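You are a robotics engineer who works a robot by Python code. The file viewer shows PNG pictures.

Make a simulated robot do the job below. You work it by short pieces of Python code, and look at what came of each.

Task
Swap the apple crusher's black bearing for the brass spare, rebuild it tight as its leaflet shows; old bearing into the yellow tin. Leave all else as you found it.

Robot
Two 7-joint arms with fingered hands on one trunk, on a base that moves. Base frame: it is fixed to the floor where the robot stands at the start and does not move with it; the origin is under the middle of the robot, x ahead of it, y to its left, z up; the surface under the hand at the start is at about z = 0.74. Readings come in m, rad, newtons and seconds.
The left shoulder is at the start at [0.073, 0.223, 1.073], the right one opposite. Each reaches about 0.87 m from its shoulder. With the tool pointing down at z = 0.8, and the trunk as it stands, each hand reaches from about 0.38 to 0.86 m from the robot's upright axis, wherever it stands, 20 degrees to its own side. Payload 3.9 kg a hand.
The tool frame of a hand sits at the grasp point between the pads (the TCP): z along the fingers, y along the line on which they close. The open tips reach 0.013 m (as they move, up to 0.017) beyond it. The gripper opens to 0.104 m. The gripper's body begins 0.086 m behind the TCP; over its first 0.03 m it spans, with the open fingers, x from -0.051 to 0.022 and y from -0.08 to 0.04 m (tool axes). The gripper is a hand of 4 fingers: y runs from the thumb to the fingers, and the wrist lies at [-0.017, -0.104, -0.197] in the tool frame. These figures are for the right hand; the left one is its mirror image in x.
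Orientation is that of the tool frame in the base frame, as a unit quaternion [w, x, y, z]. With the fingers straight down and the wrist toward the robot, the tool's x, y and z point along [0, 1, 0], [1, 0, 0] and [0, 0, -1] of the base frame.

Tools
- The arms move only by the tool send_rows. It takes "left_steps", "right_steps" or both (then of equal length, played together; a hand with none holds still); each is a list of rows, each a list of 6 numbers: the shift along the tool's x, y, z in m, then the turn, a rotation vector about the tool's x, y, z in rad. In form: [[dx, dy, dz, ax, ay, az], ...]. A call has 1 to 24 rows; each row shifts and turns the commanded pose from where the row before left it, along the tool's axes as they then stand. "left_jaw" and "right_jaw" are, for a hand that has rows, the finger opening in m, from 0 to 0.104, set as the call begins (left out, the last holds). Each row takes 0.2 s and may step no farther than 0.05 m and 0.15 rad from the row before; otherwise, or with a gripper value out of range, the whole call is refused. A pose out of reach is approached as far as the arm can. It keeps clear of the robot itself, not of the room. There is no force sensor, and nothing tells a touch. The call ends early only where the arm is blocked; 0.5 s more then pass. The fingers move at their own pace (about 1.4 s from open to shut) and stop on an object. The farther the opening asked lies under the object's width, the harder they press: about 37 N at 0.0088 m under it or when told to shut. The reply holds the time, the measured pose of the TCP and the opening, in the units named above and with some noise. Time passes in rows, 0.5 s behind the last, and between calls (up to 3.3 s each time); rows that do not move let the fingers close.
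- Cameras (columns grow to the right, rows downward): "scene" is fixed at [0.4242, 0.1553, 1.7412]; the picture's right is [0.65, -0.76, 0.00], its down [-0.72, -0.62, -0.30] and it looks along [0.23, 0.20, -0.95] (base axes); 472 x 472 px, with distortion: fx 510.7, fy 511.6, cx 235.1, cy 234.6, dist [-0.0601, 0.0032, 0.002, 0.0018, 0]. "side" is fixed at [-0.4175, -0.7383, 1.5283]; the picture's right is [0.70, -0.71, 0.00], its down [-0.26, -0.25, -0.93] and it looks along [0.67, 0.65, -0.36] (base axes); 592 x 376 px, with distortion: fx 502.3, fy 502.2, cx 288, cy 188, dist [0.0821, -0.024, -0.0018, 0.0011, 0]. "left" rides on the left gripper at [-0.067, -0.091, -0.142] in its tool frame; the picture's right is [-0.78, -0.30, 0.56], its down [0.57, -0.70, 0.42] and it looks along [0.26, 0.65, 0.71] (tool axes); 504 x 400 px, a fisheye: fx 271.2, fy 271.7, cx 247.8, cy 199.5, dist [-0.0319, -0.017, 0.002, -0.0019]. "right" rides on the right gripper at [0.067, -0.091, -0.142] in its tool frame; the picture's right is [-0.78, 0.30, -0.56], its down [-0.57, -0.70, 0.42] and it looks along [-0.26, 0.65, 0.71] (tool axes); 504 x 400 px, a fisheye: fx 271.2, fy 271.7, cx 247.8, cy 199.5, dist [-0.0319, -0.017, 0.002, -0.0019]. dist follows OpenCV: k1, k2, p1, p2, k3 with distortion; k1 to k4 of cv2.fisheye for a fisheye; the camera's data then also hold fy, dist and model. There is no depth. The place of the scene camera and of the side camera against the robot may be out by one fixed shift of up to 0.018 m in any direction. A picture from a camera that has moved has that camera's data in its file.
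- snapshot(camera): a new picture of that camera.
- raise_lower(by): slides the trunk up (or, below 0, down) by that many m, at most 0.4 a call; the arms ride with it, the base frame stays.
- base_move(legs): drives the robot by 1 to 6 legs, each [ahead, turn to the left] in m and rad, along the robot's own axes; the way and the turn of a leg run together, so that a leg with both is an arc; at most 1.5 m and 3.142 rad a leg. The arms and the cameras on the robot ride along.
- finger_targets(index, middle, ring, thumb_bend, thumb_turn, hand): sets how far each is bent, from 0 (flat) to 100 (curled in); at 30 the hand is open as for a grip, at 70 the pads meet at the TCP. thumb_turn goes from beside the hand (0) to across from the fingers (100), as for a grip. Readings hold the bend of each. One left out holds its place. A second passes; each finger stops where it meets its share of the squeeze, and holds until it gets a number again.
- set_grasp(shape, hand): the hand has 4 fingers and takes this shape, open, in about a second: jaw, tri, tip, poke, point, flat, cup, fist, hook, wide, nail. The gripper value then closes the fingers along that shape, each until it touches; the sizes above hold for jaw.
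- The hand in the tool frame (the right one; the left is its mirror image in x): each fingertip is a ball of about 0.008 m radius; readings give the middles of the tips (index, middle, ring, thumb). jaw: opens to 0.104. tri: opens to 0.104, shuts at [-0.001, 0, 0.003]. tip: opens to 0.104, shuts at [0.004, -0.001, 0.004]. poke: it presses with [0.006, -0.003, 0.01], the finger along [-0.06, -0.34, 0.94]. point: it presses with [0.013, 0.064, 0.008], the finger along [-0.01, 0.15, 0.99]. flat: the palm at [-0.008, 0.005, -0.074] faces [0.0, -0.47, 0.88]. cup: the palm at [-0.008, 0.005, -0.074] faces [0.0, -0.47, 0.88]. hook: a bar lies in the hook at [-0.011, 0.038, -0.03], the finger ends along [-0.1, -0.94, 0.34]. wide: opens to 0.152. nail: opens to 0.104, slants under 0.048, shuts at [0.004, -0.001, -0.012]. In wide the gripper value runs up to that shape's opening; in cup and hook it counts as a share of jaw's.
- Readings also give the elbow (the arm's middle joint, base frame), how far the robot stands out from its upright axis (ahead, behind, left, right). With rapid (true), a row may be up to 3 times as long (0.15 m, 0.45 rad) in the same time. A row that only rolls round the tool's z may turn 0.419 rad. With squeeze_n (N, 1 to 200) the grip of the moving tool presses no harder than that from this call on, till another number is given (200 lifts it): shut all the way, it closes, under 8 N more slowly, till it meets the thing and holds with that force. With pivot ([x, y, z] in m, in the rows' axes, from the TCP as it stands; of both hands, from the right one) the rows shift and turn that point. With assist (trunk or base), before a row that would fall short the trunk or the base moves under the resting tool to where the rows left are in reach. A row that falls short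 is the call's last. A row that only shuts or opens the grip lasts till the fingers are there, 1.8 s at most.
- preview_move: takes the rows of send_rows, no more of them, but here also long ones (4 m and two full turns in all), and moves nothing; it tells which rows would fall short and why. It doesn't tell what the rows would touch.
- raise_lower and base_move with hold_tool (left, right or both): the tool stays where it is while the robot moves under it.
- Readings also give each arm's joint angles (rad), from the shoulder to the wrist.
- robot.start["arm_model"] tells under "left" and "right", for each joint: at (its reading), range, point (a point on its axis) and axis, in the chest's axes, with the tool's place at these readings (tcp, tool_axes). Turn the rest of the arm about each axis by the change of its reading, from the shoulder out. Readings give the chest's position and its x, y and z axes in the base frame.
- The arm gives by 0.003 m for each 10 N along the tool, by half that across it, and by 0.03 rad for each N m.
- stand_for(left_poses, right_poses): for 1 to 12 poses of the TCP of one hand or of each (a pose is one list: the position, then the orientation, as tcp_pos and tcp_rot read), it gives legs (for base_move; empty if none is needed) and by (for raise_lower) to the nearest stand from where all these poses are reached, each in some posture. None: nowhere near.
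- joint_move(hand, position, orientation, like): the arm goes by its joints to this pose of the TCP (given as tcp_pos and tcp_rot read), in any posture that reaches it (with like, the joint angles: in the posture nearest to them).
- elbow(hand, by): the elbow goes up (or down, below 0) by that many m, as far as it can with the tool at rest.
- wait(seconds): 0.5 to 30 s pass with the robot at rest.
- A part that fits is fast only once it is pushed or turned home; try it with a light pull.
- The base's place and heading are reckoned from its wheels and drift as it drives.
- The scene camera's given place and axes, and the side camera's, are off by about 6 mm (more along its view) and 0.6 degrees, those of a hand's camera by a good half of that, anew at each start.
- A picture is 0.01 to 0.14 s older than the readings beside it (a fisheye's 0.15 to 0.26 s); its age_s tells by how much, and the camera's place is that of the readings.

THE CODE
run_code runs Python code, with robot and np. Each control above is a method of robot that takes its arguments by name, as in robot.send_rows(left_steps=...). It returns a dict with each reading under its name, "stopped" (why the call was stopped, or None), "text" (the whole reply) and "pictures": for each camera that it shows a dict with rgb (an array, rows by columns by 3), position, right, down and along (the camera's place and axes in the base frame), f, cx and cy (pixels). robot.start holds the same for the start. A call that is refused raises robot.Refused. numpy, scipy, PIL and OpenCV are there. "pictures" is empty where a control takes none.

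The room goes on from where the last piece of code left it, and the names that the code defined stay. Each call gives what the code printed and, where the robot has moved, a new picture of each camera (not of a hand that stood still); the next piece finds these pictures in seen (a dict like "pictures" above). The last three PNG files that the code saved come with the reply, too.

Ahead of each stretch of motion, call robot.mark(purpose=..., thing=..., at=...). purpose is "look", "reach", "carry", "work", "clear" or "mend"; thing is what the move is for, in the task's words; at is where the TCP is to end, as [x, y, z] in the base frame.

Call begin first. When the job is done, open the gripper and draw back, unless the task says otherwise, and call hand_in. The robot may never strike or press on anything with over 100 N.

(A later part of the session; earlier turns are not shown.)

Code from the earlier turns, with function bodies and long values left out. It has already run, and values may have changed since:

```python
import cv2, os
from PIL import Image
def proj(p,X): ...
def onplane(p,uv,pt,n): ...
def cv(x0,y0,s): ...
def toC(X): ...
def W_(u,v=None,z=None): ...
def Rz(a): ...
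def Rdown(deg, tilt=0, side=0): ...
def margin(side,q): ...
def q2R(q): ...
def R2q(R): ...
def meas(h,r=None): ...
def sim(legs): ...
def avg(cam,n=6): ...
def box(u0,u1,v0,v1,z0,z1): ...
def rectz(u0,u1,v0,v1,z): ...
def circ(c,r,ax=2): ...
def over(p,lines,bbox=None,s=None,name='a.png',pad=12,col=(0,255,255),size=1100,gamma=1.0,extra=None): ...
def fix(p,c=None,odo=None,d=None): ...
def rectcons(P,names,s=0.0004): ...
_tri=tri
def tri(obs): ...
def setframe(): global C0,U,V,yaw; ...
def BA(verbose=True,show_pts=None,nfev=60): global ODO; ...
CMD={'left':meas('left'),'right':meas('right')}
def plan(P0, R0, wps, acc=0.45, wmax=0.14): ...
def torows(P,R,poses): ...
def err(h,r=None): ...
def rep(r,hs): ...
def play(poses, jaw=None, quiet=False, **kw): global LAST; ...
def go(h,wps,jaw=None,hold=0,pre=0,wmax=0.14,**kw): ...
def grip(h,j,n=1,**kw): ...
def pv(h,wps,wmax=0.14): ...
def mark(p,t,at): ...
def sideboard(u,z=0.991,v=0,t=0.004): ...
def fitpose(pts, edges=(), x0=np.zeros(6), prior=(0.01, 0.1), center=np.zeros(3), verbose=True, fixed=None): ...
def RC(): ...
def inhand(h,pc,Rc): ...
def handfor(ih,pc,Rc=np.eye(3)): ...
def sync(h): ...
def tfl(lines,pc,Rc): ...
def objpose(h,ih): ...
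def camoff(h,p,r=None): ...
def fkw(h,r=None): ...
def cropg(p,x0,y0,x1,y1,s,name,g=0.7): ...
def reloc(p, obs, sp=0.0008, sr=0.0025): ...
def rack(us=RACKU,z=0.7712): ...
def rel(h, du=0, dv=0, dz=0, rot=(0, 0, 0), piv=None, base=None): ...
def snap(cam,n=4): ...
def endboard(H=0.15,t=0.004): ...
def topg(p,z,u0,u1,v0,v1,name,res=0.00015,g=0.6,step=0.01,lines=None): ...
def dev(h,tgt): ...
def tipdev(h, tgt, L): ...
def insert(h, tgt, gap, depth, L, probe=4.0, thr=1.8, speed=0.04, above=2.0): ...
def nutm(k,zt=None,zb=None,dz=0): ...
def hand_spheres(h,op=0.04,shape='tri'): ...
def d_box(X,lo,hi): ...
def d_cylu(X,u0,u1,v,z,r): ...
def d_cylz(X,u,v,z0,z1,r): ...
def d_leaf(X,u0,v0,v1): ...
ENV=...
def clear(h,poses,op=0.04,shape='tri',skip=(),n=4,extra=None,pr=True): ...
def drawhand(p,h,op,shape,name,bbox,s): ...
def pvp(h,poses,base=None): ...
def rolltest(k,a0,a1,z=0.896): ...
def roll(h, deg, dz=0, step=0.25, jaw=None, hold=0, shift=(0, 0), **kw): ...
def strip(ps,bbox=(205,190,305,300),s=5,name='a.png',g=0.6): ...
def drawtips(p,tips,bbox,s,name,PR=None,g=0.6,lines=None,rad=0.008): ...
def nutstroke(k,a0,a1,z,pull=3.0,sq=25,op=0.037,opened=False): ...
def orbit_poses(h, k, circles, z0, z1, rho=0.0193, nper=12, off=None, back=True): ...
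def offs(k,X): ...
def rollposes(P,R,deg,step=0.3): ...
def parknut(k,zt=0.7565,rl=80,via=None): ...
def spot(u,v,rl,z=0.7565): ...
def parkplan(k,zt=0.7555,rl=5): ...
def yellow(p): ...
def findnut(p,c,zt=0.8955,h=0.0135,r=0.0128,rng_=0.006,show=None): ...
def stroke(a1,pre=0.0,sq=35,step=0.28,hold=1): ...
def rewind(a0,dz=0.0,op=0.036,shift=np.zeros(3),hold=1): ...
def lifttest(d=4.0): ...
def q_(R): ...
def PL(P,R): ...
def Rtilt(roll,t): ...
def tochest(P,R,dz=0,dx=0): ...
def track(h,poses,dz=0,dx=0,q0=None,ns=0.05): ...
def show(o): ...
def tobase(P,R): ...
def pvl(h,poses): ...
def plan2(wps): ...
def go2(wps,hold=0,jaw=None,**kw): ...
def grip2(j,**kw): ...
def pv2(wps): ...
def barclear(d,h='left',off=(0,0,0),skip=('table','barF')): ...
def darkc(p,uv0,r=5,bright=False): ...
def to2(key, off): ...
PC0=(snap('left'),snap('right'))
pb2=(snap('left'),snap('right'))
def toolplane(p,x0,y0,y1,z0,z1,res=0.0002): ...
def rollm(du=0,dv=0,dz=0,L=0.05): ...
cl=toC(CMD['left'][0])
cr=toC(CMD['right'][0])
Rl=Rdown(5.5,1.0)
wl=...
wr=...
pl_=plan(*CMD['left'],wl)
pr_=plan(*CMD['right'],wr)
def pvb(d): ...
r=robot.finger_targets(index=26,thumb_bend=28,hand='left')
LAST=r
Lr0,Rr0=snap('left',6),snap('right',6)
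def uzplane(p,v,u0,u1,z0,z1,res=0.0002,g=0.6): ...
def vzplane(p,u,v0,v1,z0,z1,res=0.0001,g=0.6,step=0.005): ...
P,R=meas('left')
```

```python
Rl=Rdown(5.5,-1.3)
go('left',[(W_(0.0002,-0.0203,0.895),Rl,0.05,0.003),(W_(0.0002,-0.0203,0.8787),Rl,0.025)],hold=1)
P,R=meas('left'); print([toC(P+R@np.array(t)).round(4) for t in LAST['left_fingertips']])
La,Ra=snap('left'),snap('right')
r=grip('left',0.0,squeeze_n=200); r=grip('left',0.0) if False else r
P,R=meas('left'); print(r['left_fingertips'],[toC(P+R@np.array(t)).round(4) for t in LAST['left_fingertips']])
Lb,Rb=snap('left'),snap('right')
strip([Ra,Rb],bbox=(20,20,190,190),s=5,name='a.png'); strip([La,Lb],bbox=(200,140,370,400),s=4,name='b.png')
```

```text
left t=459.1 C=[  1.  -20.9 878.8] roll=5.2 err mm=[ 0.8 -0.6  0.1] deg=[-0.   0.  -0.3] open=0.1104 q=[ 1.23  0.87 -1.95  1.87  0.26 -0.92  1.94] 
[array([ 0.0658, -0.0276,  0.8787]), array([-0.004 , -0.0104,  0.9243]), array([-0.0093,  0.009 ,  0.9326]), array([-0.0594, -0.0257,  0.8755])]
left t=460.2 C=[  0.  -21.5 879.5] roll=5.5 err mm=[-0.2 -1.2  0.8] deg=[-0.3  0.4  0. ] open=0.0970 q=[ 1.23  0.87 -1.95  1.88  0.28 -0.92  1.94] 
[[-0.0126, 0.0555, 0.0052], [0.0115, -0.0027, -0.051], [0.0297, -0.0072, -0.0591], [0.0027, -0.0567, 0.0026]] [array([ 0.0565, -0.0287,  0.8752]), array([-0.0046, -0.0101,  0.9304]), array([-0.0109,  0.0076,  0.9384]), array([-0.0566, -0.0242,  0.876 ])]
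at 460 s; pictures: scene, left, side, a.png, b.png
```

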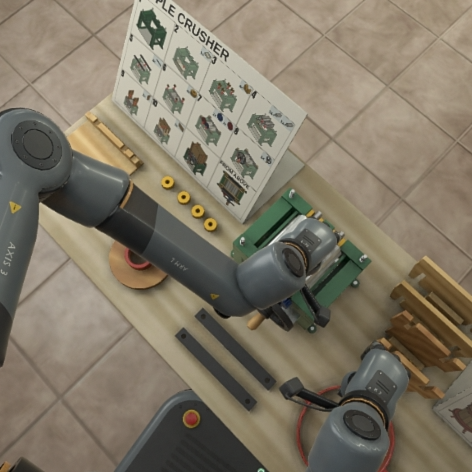

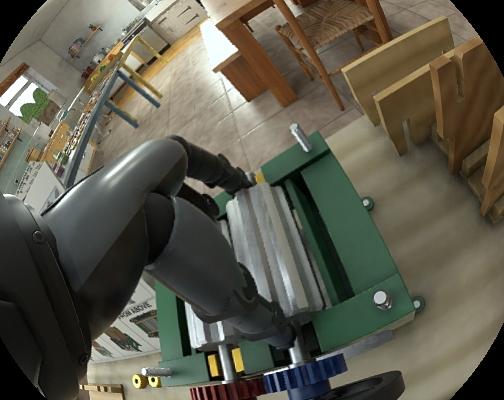

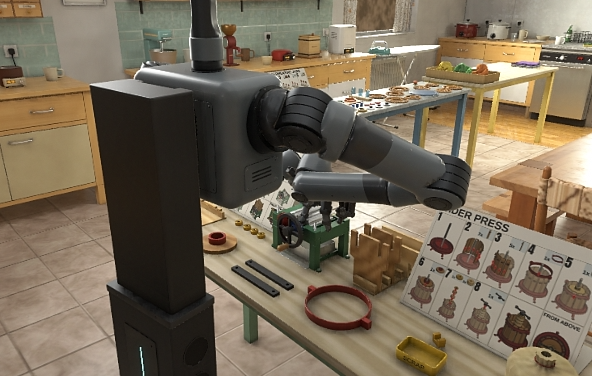

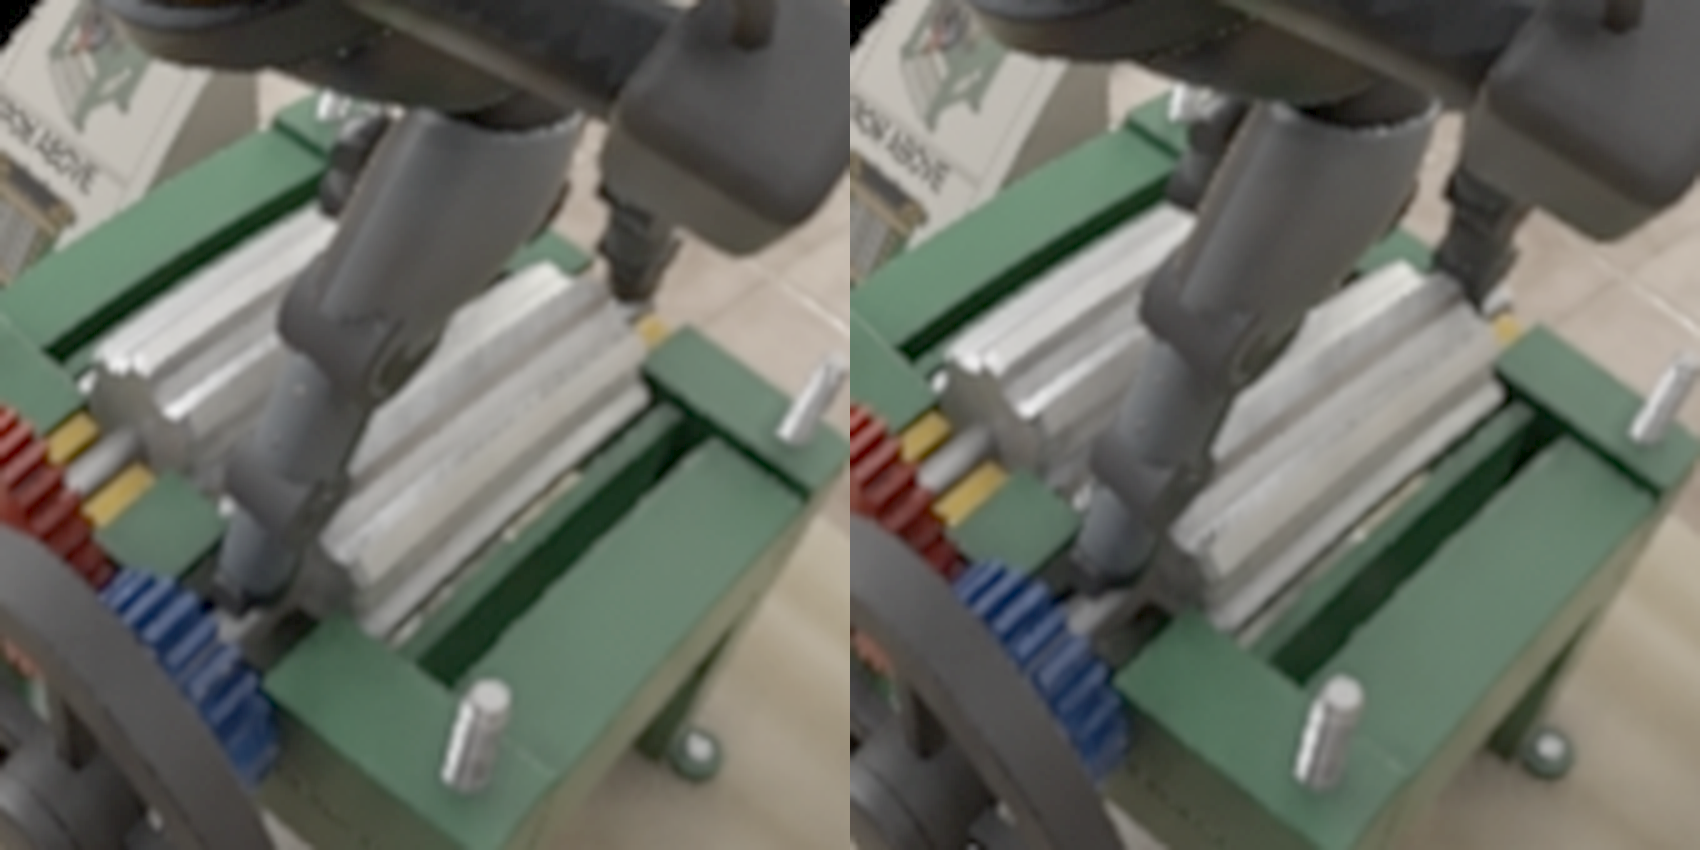

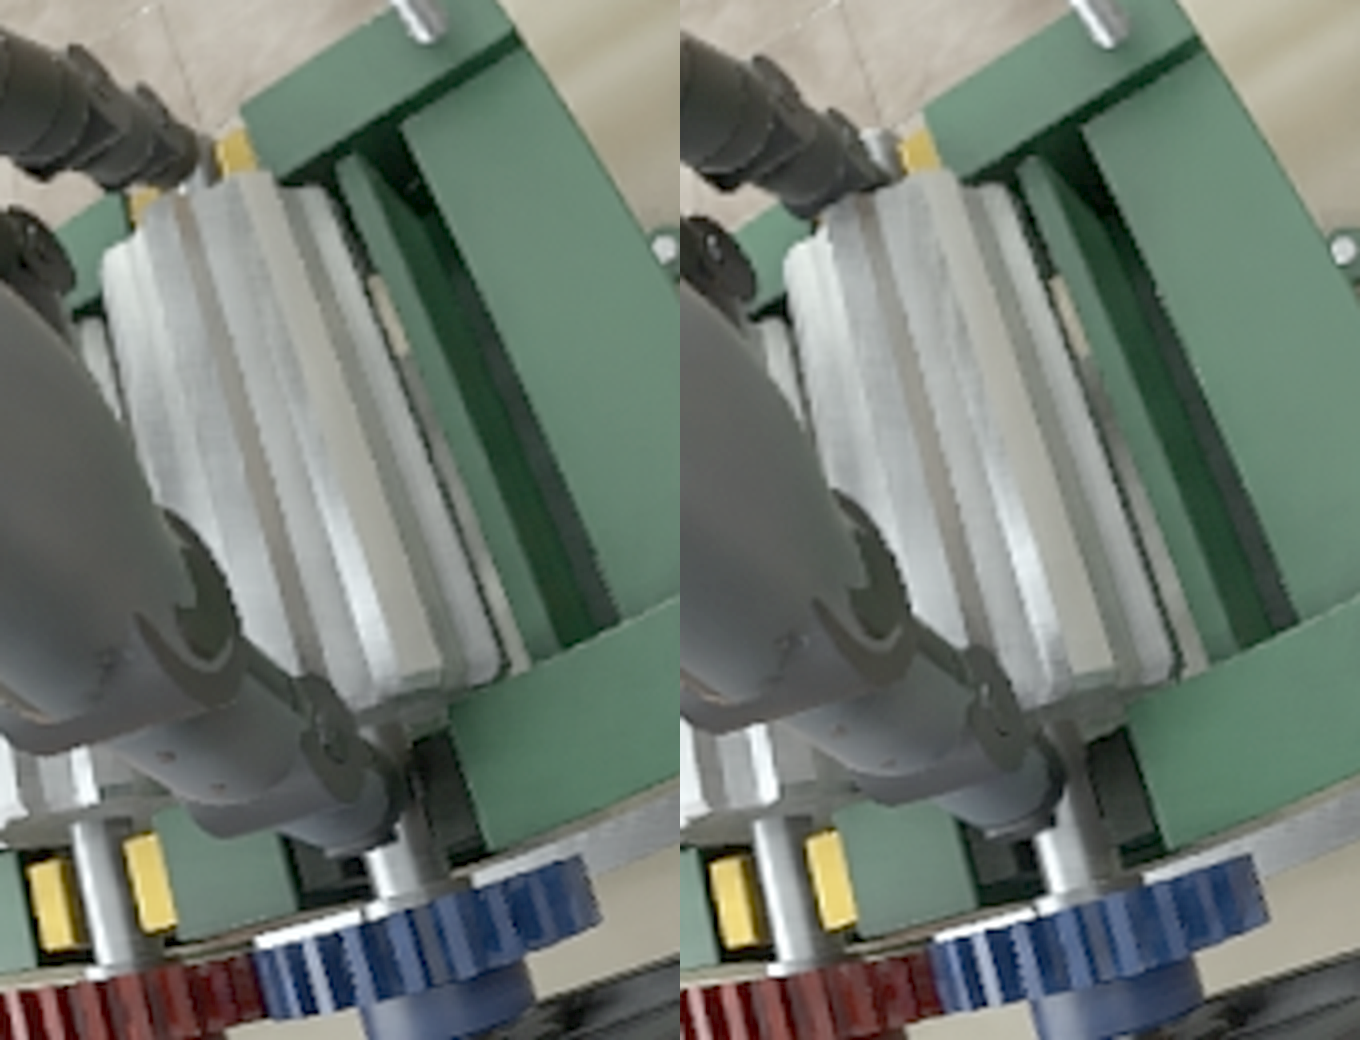

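```python
ROLG=(CMD['left'],meas('left'))
mark('carry','roller over the black bearing',W_(-0.135,0.47,0.83))
go('left',[(*rel('left',dz=7),0.012)],pre=3,hold=2)
print(LAST['left_fingertips'])
Lc,Rc_=snap('left'),snap('right')
strip([Rb,Rc_],bbox=(0,40,170,240),s=5,name='a.png'); strip([Lb,Lc],bbox=(200,140,410,400),s=4,name='b.png')
```

```text
left t=462.1 C=[  0.4 -20.8 882.2] roll=5.4 err mm=[ 0.2 -0.5 -3.5] deg=[ 0.1 -0.2 -0.1] open=0.0969 q=[ 1.23  0.87 -1.94  1.89  0.26 -0.92  1.94] 
[[-0.0126, 0.0555, 0.0052], [0.0115, -0.002, -0.057], [0.03, -0.0041, -0.0655], [0.0019, -0.0572, 0.0022]]
at 462 s; pictures: scene, side, a.png, b.png
```

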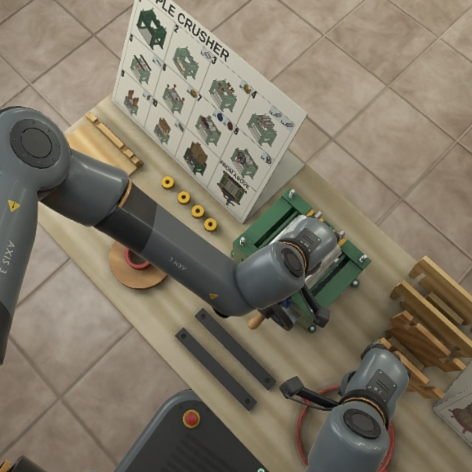

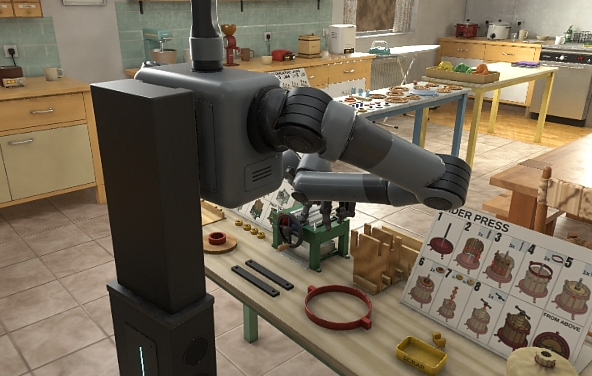

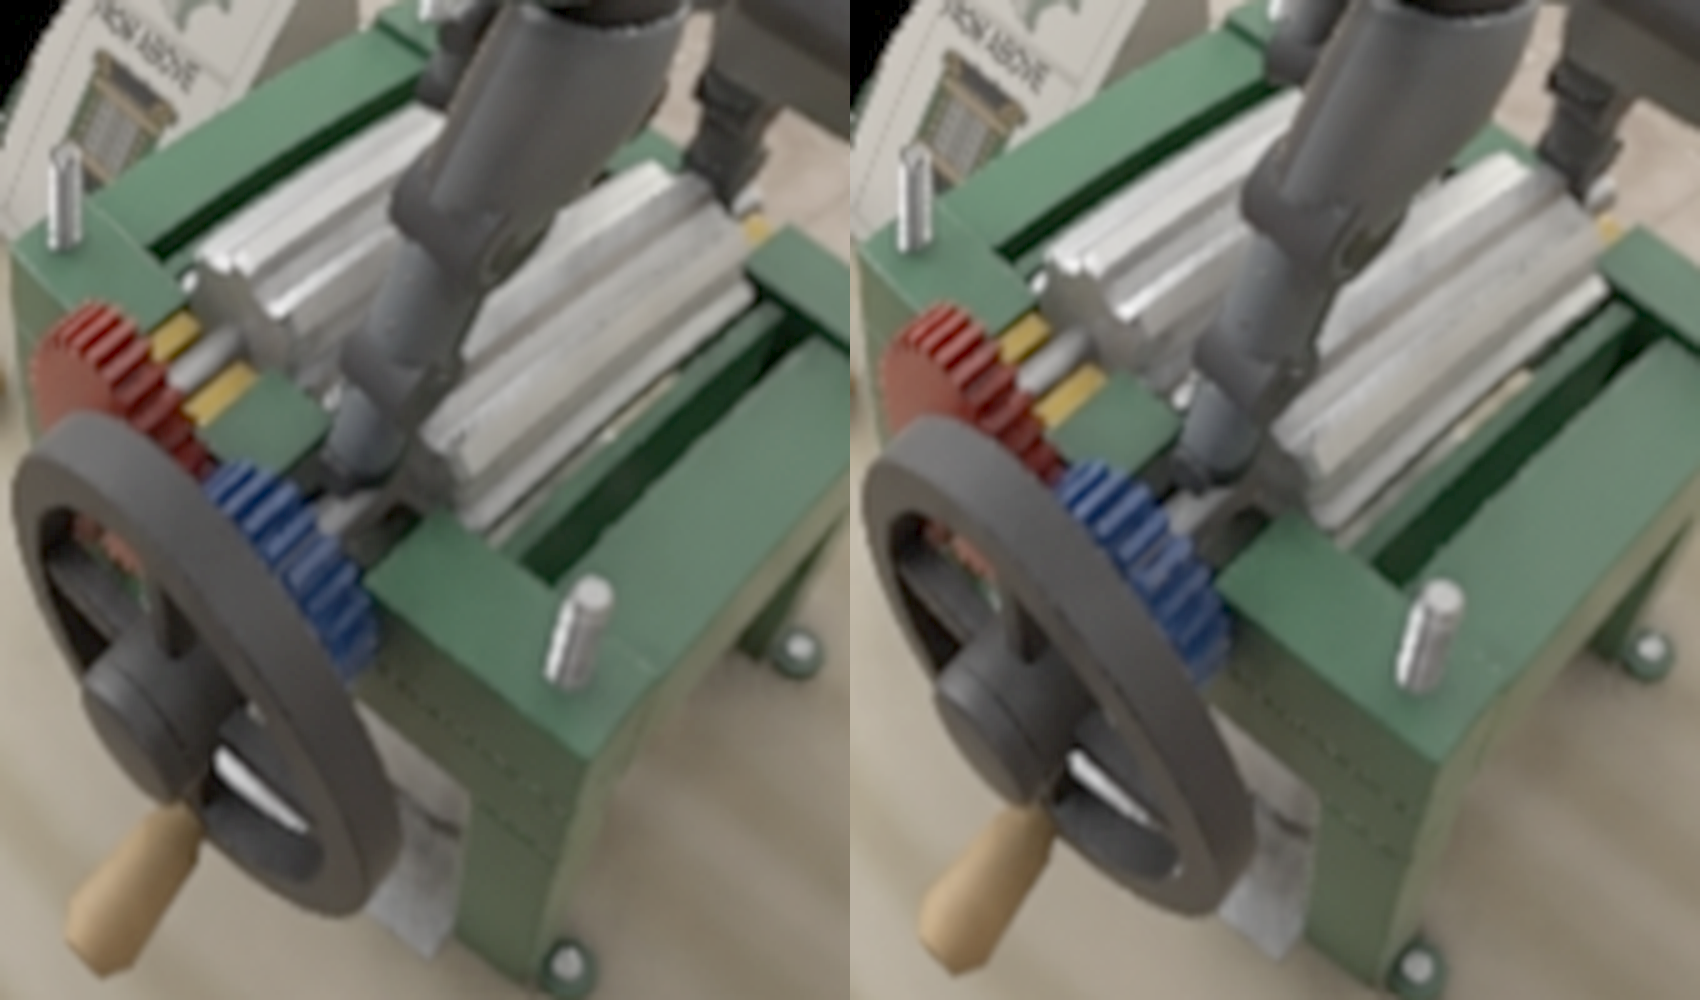

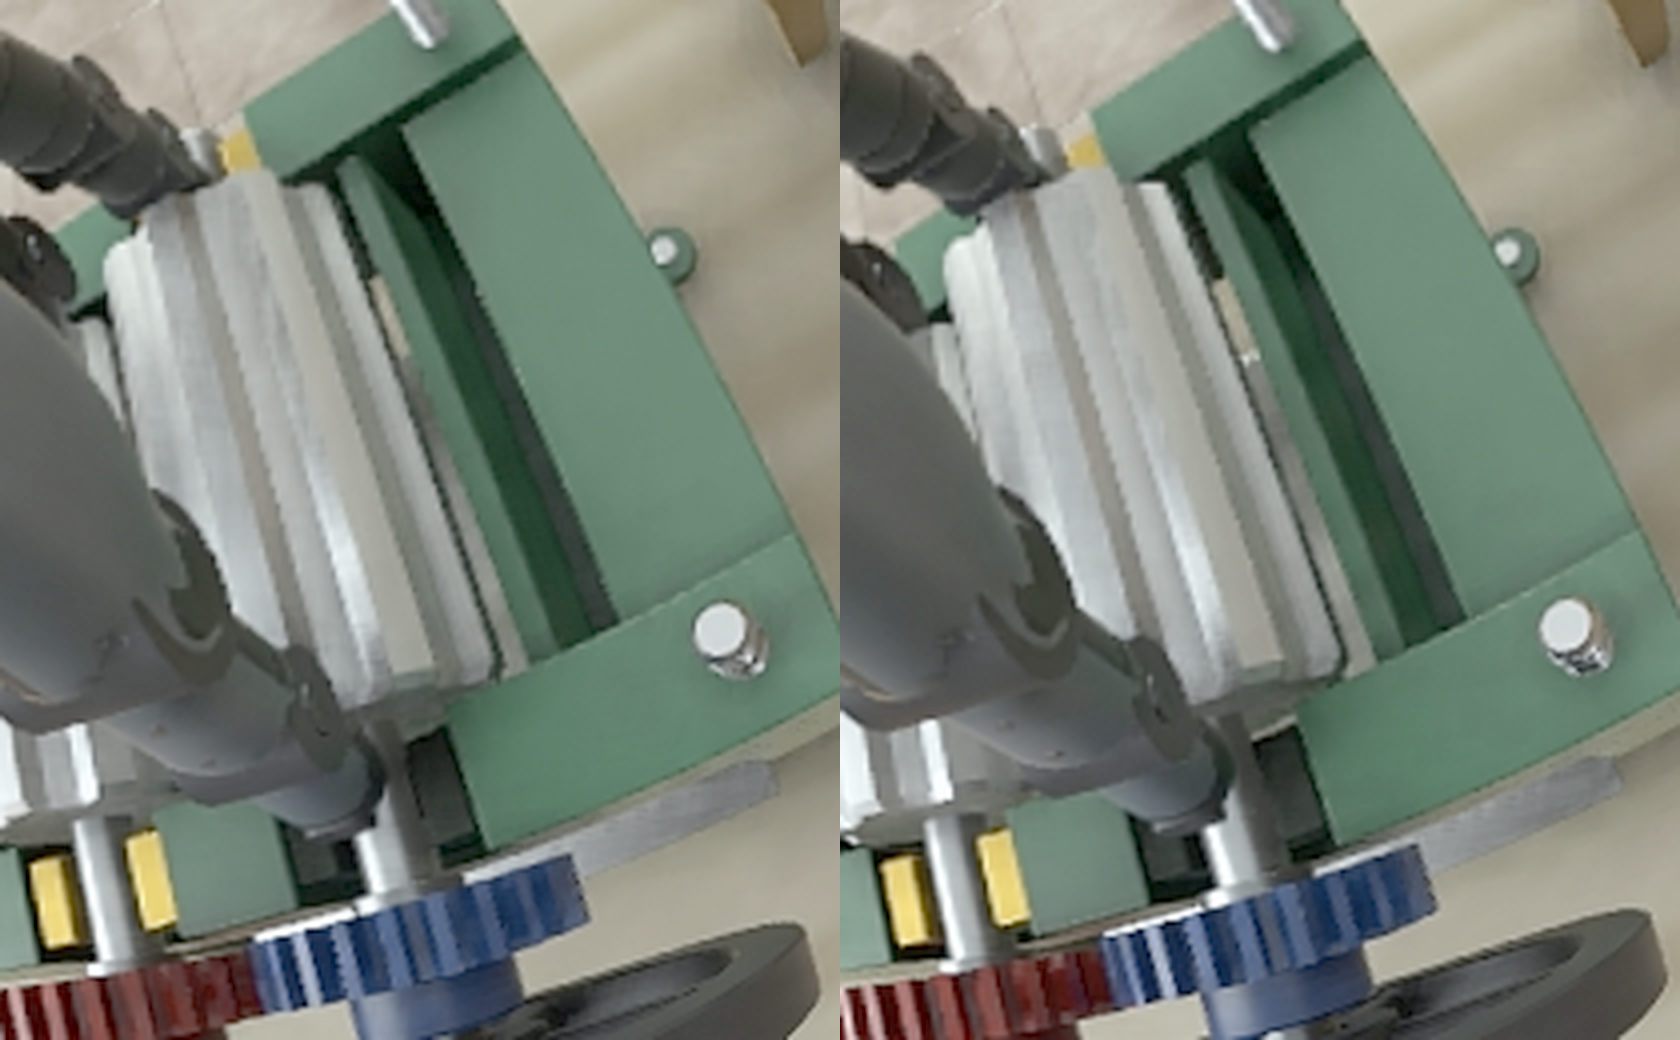

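```python
go('left',[(*rel('left',dz=4),0.008)],hold=2)
print(LAST['left_fingertips'])
Ld,Rd=snap('left'),snap('right')
strip([Rb,Rd],bbox=(0,40,170,240),s=5,name='a.png'); strip([Lb,Ld],bbox=(200,140,410,400),s=4,name='b.png')
```

```text
left t=463.2 C=[ -0.3 -20.1 885.8] roll=5.4 err mm=[-0.5  0.2 -3.9] deg=[ 0.1 -0.2 -0.1] open=0.0959 q=[ 1.24  0.88 -1.94  1.9   0.27 -0.93  1.94] 
[[-0.0114, 0.054, 0.0039], [0.0115, -0.002, -0.057], [0.03, -0.0041, -0.0655], [0.0019, -0.0572, 0.0022]]
at 463 s; pictures: scene, left, side, a.png, b.png
```

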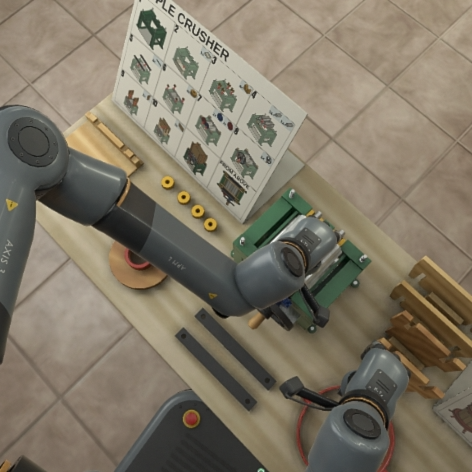

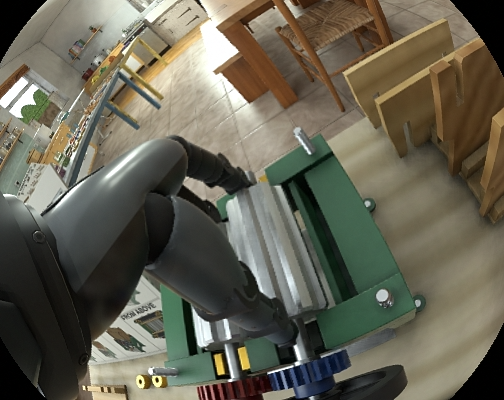

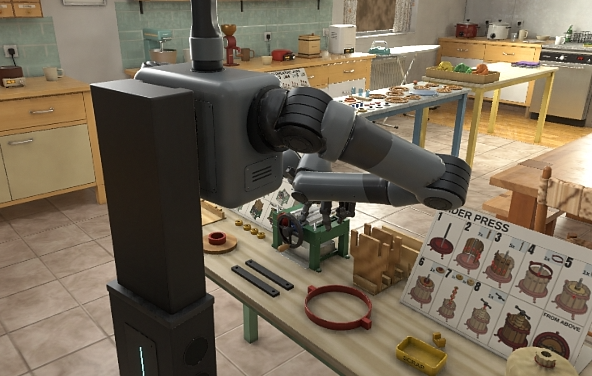

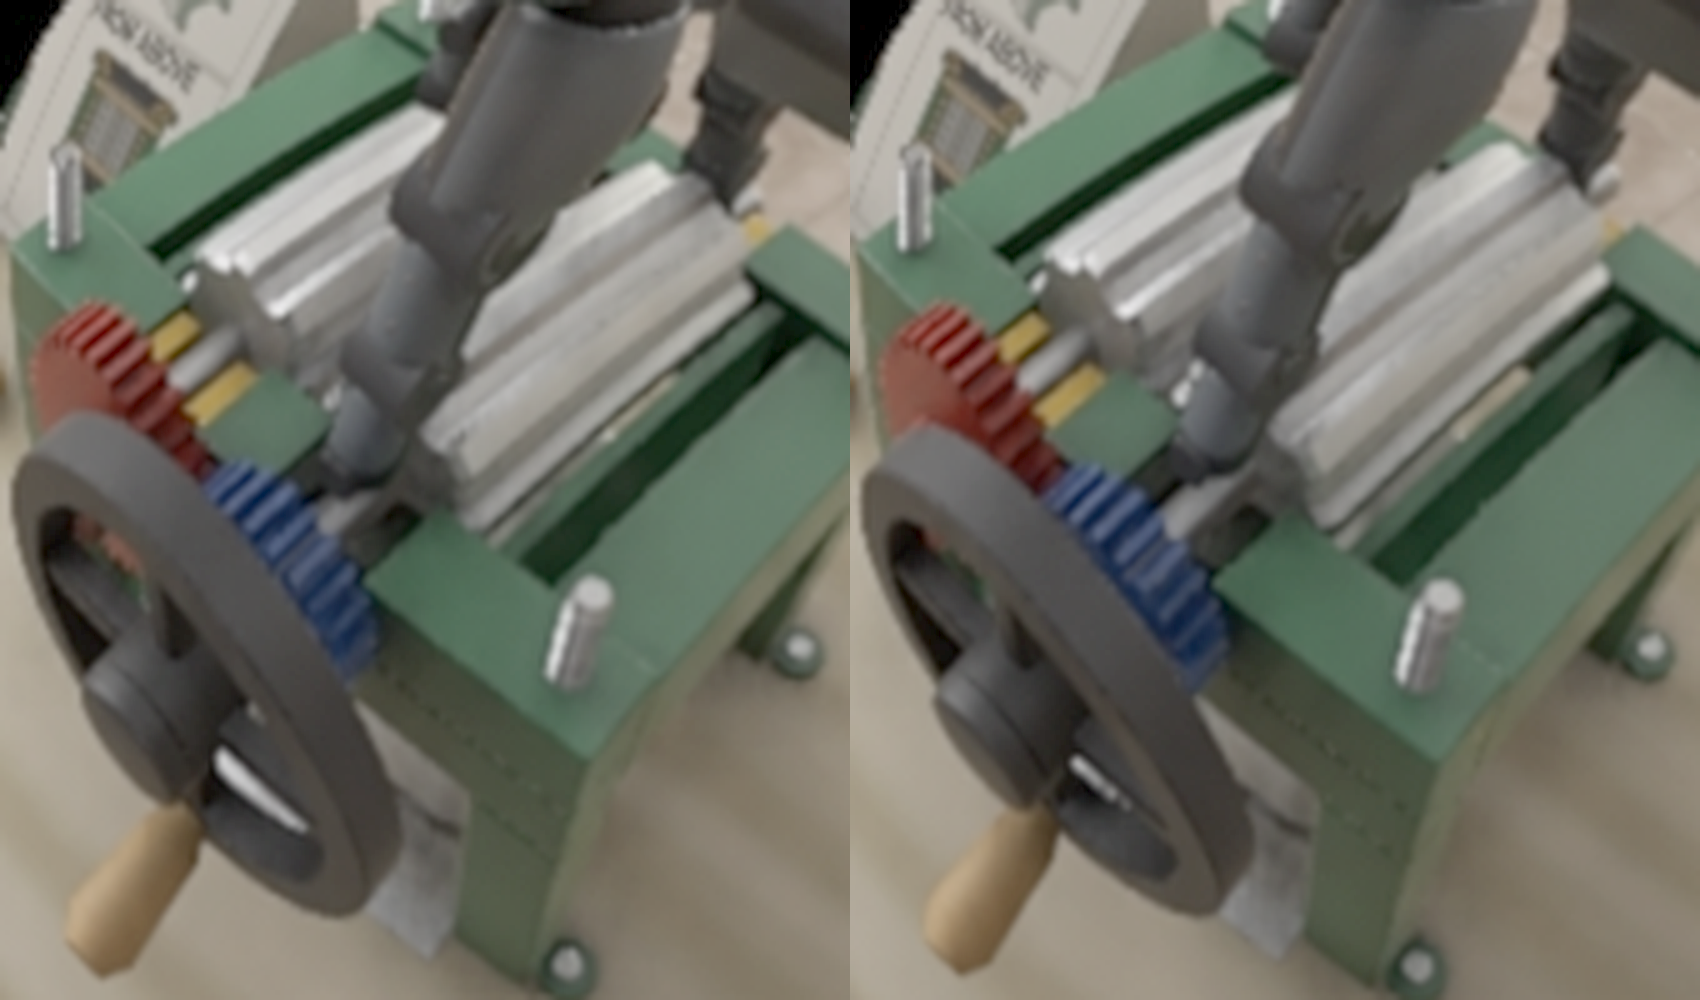

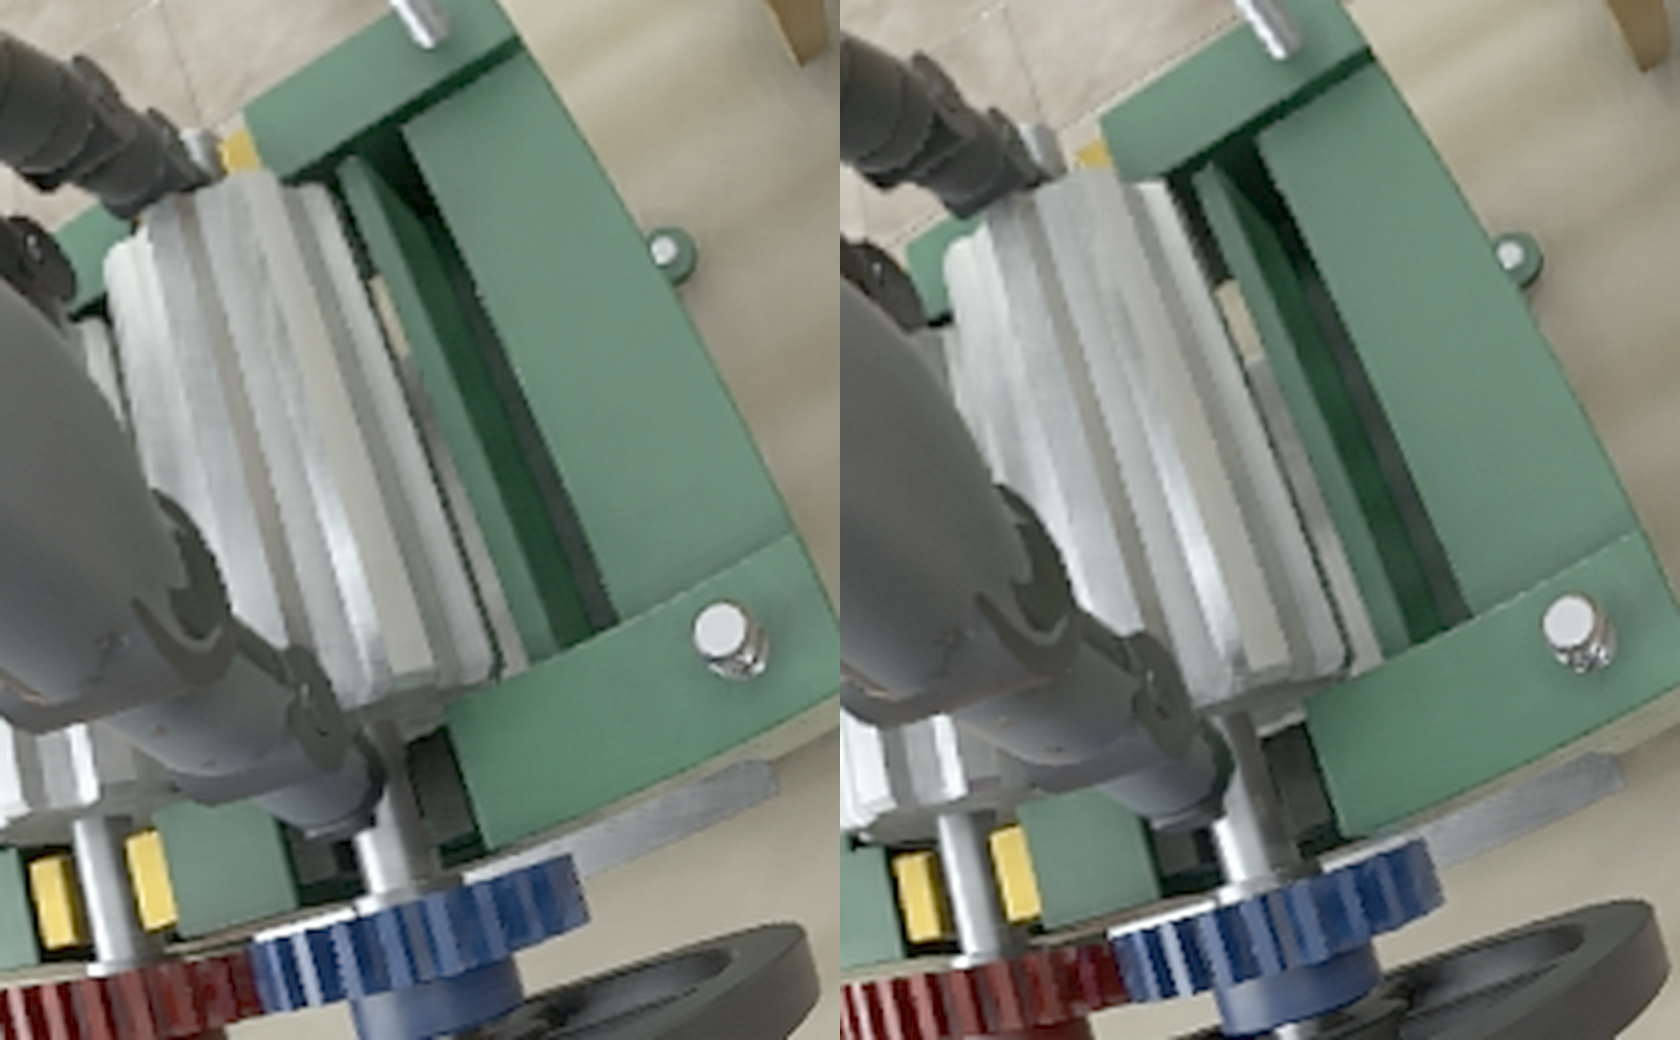

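```python
Le,Re=snap('left',10),snap('right',10); SD4=snap('side',16)
m1=cropg(Le,215,255,335,375,8,'a.png',0.5); m2=cropg(Re,45,55,165,175,8,'b.png',0.5); m3=cropg(SD4,270,185,360,255,12,'c.png',0.55)
```

```text
at 463 s; pictures: a.png, b.png, c.png
```

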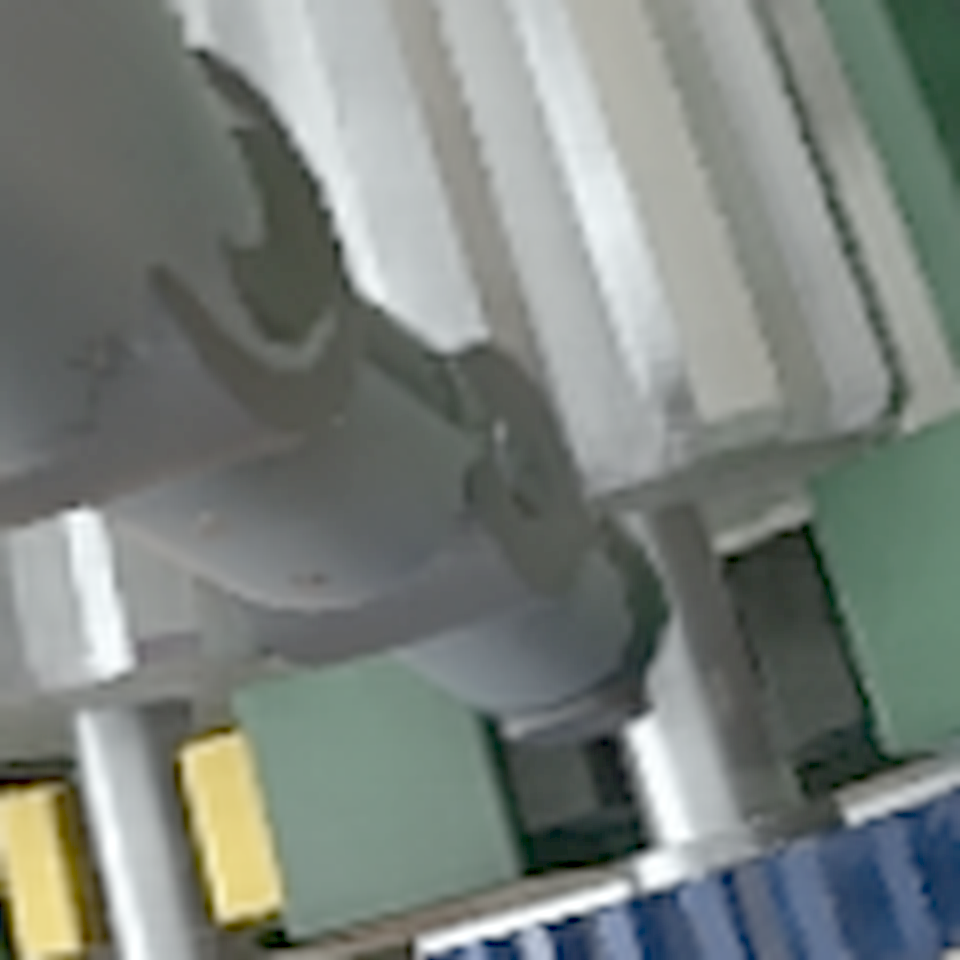

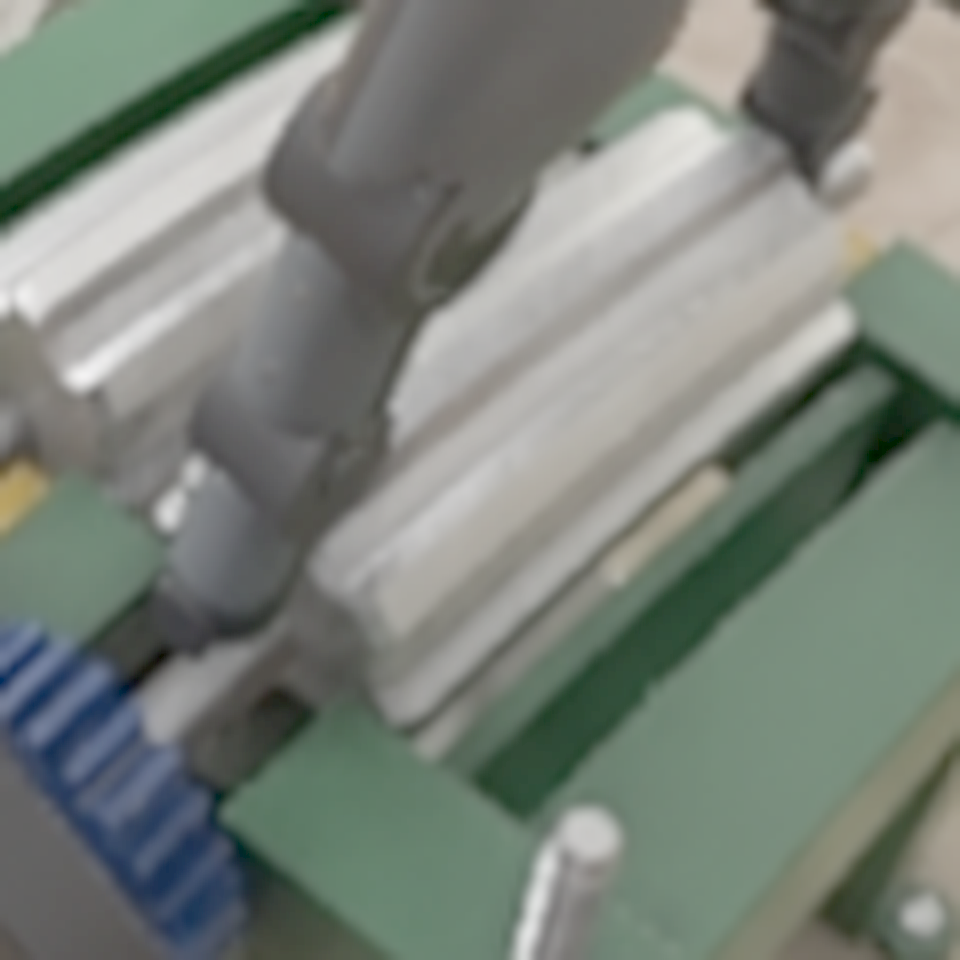

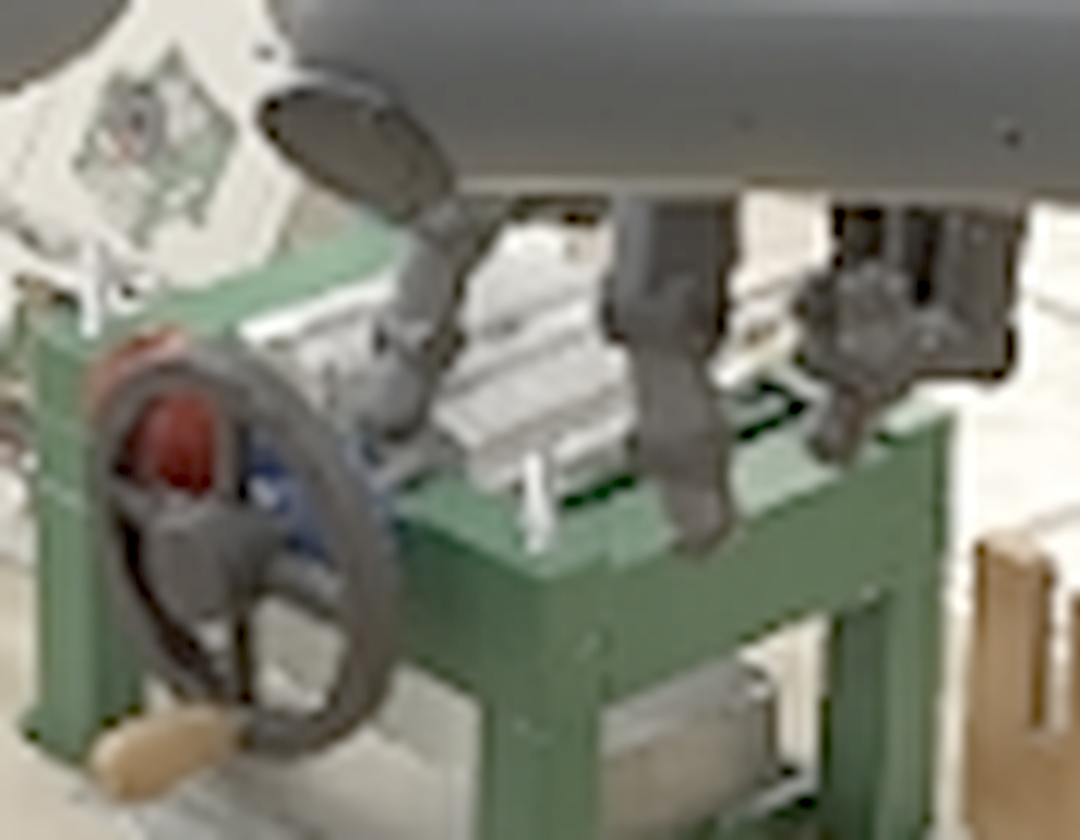

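```python
def tri2(*obs):
    X=_tri([(fix(p),np.array(uv,float)) for p,uv in obs]); return X
P,R=meas('left')
for nm,a,b in (('distal',(520,470),(350,470)),('mid',(285,250),(470,245))):
    X,res=tri2((Le,m1(*a)),(Re,m2(*b))); print(nm,toC(X).round(4),'tool',(R.T@(X-P)).round(4),res.round(1))
    for x0 in (-0.008,-0.010):
        Y=onplane(fix(Le),m1(*a),P+x0*R[:,0],R[:,0]); print('   plane',x0,(R.T@(Y-P)).round(4))
# reference: the right thumb at a 23 mm pinch, seen by the left camera
Pr,Rr=PC0[1]['tcp']; mm=cv(370,60,6)
for nm,a in (('thumb distal',(550,515)),('thumb mid',(675,320)),('index distal',(160,295)),('index mid',(112,82))):
    x0=0.009 if 'thumb' in nm else 0.017
    Y=onplane(fix(PC0[0]),mm(*a),Pr+x0*Rr[:,0],Rr[:,0]); print(nm,(Rr.T@(Y-Pr)).round(4))
```

```text
distal [-0.0524 -0.0369  0.9071] tool [-0.0118 -0.0529 -0.0227] [ 0.3 -0.1 -0.4 -0.4]
   plane -0.008 [-0.008  -0.0503 -0.0144]
   plane -0.01 [-0.01   -0.0517 -0.019 ]
mid [-0.0462 -0.0426  0.9393] tool [-0.0181 -0.0463 -0.0548] [-0.2  0.1  0.3  0.3]
   plane -0.008 [-0.008  -0.037  -0.0353]
   plane -0.01 [-0.01   -0.0389 -0.0392]
thumb distal [ 0.009  -0.0303 -0.0182]
thumb mid [ 0.009  -0.0378 -0.0474]
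index distal [ 0.017   0.0232 -0.0108]
index mid [ 0.017   0.0326 -0.0341]
at 463 s; pictures: none, as the robot has not moved
```

```python
m=cropg(pb2[0],95,0,305,125,6,'a.png',0.55)
m=cropg(Lr0,225,345,415,400,7,'b.png',0.55)
# find the picture that shows the leaflet's roller, gear and wheel steps largest
best=[]
for k,v in list(globals().items()):
    if isinstance(v,dict) and 'rgb' in v and v.get('cam') in('left','right'):
        q=fix(v); X=W_(0.085,0.19,0.915); d=X-q['position']
        if d@q['along']>0:
            uv=proj(q,X)[0]
            if 20<uv[0]<484 and 20<uv[1]<380: best.append((np.linalg.norm(d).round(3),k,uv.round()))
print(sorted(best,key=lambda t:t[0])[:10])
```

```text
[(np.float64(0.247), 'pl', array([125., 291.])), (np.float64(0.274), 'R6', array([ 76., 106.])), (np.float64(0.318), 'p4', array([115., 184.])), (np.float64(0.319), 'p1', array([114., 187.])), (np.float64(0.32), 'p2', array([114., 187.])), (np.float64(0.32), 'p3', array([118., 189.])), (np.float64(0.323), 'R3', array([116.,  81.])), (np.float64(0.33), 'p', array([130., 195.])), (np.float64(0.33), 'Lb0', array([130., 195.])), (np.float64(0.348), 'R2', array([110., 100.]))]
at 463 s; pictures: a.png, b.png
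```

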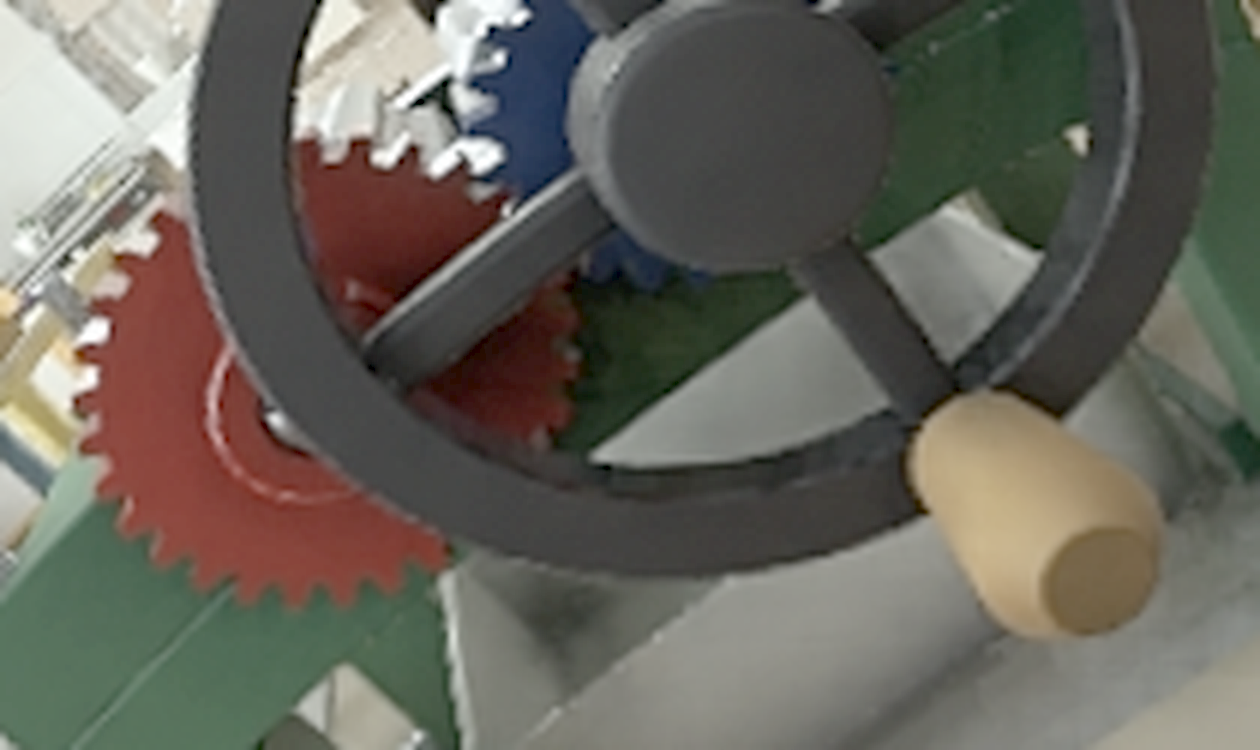

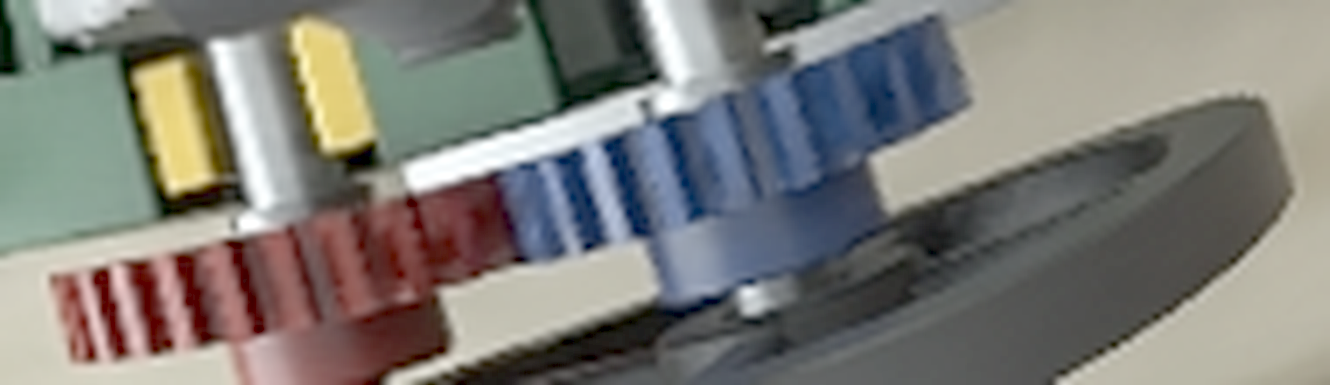

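```python
mark('mend','roller over the black bearing',W_(-0.009,-0.0213,0.879))
go('left',[(*rel('left',dz=-9),0.015)])
r=robot.finger_targets(index=16,thumb_bend=30,hand='left'); LAST=r; print(r['left_fingertips'],r['left_bend'])
Rl=Rdown(5.5,0.5)
go('left',[(W_(-0.0085,-0.0215,0.8785),Rl,0.02)],hold=1)
P,R=meas('left'); print(LAST['left_fingertips'],LAST['left_bend'],[toC(P+R@np.array(t)).round(4) for t in LAST['left_fingertips']][::3])
La,Ra=snap('left'),snap('right')
strip([Rb,Ra],bbox=(0,40,170,240),s=5,name='a.png'); strip([Lb,La],bbox=(200,140,410,400),s=4,name='b.png')
```

```text
left t=464.1 C=[  0.2 -21.5 883.6] roll=5.3 err mm=[ 0.  -1.2  2.9] deg=[-0.2  0.9 -0.2] open=0.0977 q=[ 1.24  0.87 -1.94  1.88  0.3  -0.92  1.92] 
[[-0.014, 0.077, -0.0066], [0.0115, -0.002, -0.057], [0.03, -0.0041, -0.0655], [0.0008, -0.0607, 0.0011]] [16.0, 100.0, 100.0, 30.0, 98.0]
left t=466.3 C=[ -6.8 -21.4 878.8] roll=5.4 err mm=[1.7 0.1 0.3] deg=[-0.1  0.1 -0.1] open=0.1174 q=[ 1.23  0.88 -1.94  1.9   0.3  -0.92  1.92] 
[[-0.014, 0.077, -0.0066], [0.0115, -0.002, -0.057], [0.03, -0.0041, -0.0655], [0.0013, -0.054, 0.0031]] [16.0, 100.0, 100.0, 33.0, 99.0] [array([ 0.0712, -0.0282,  0.8847]), array([-0.0607, -0.0252,  0.8762])]
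at 466 s; pictures: scene, left, side, a.png, b.png
```

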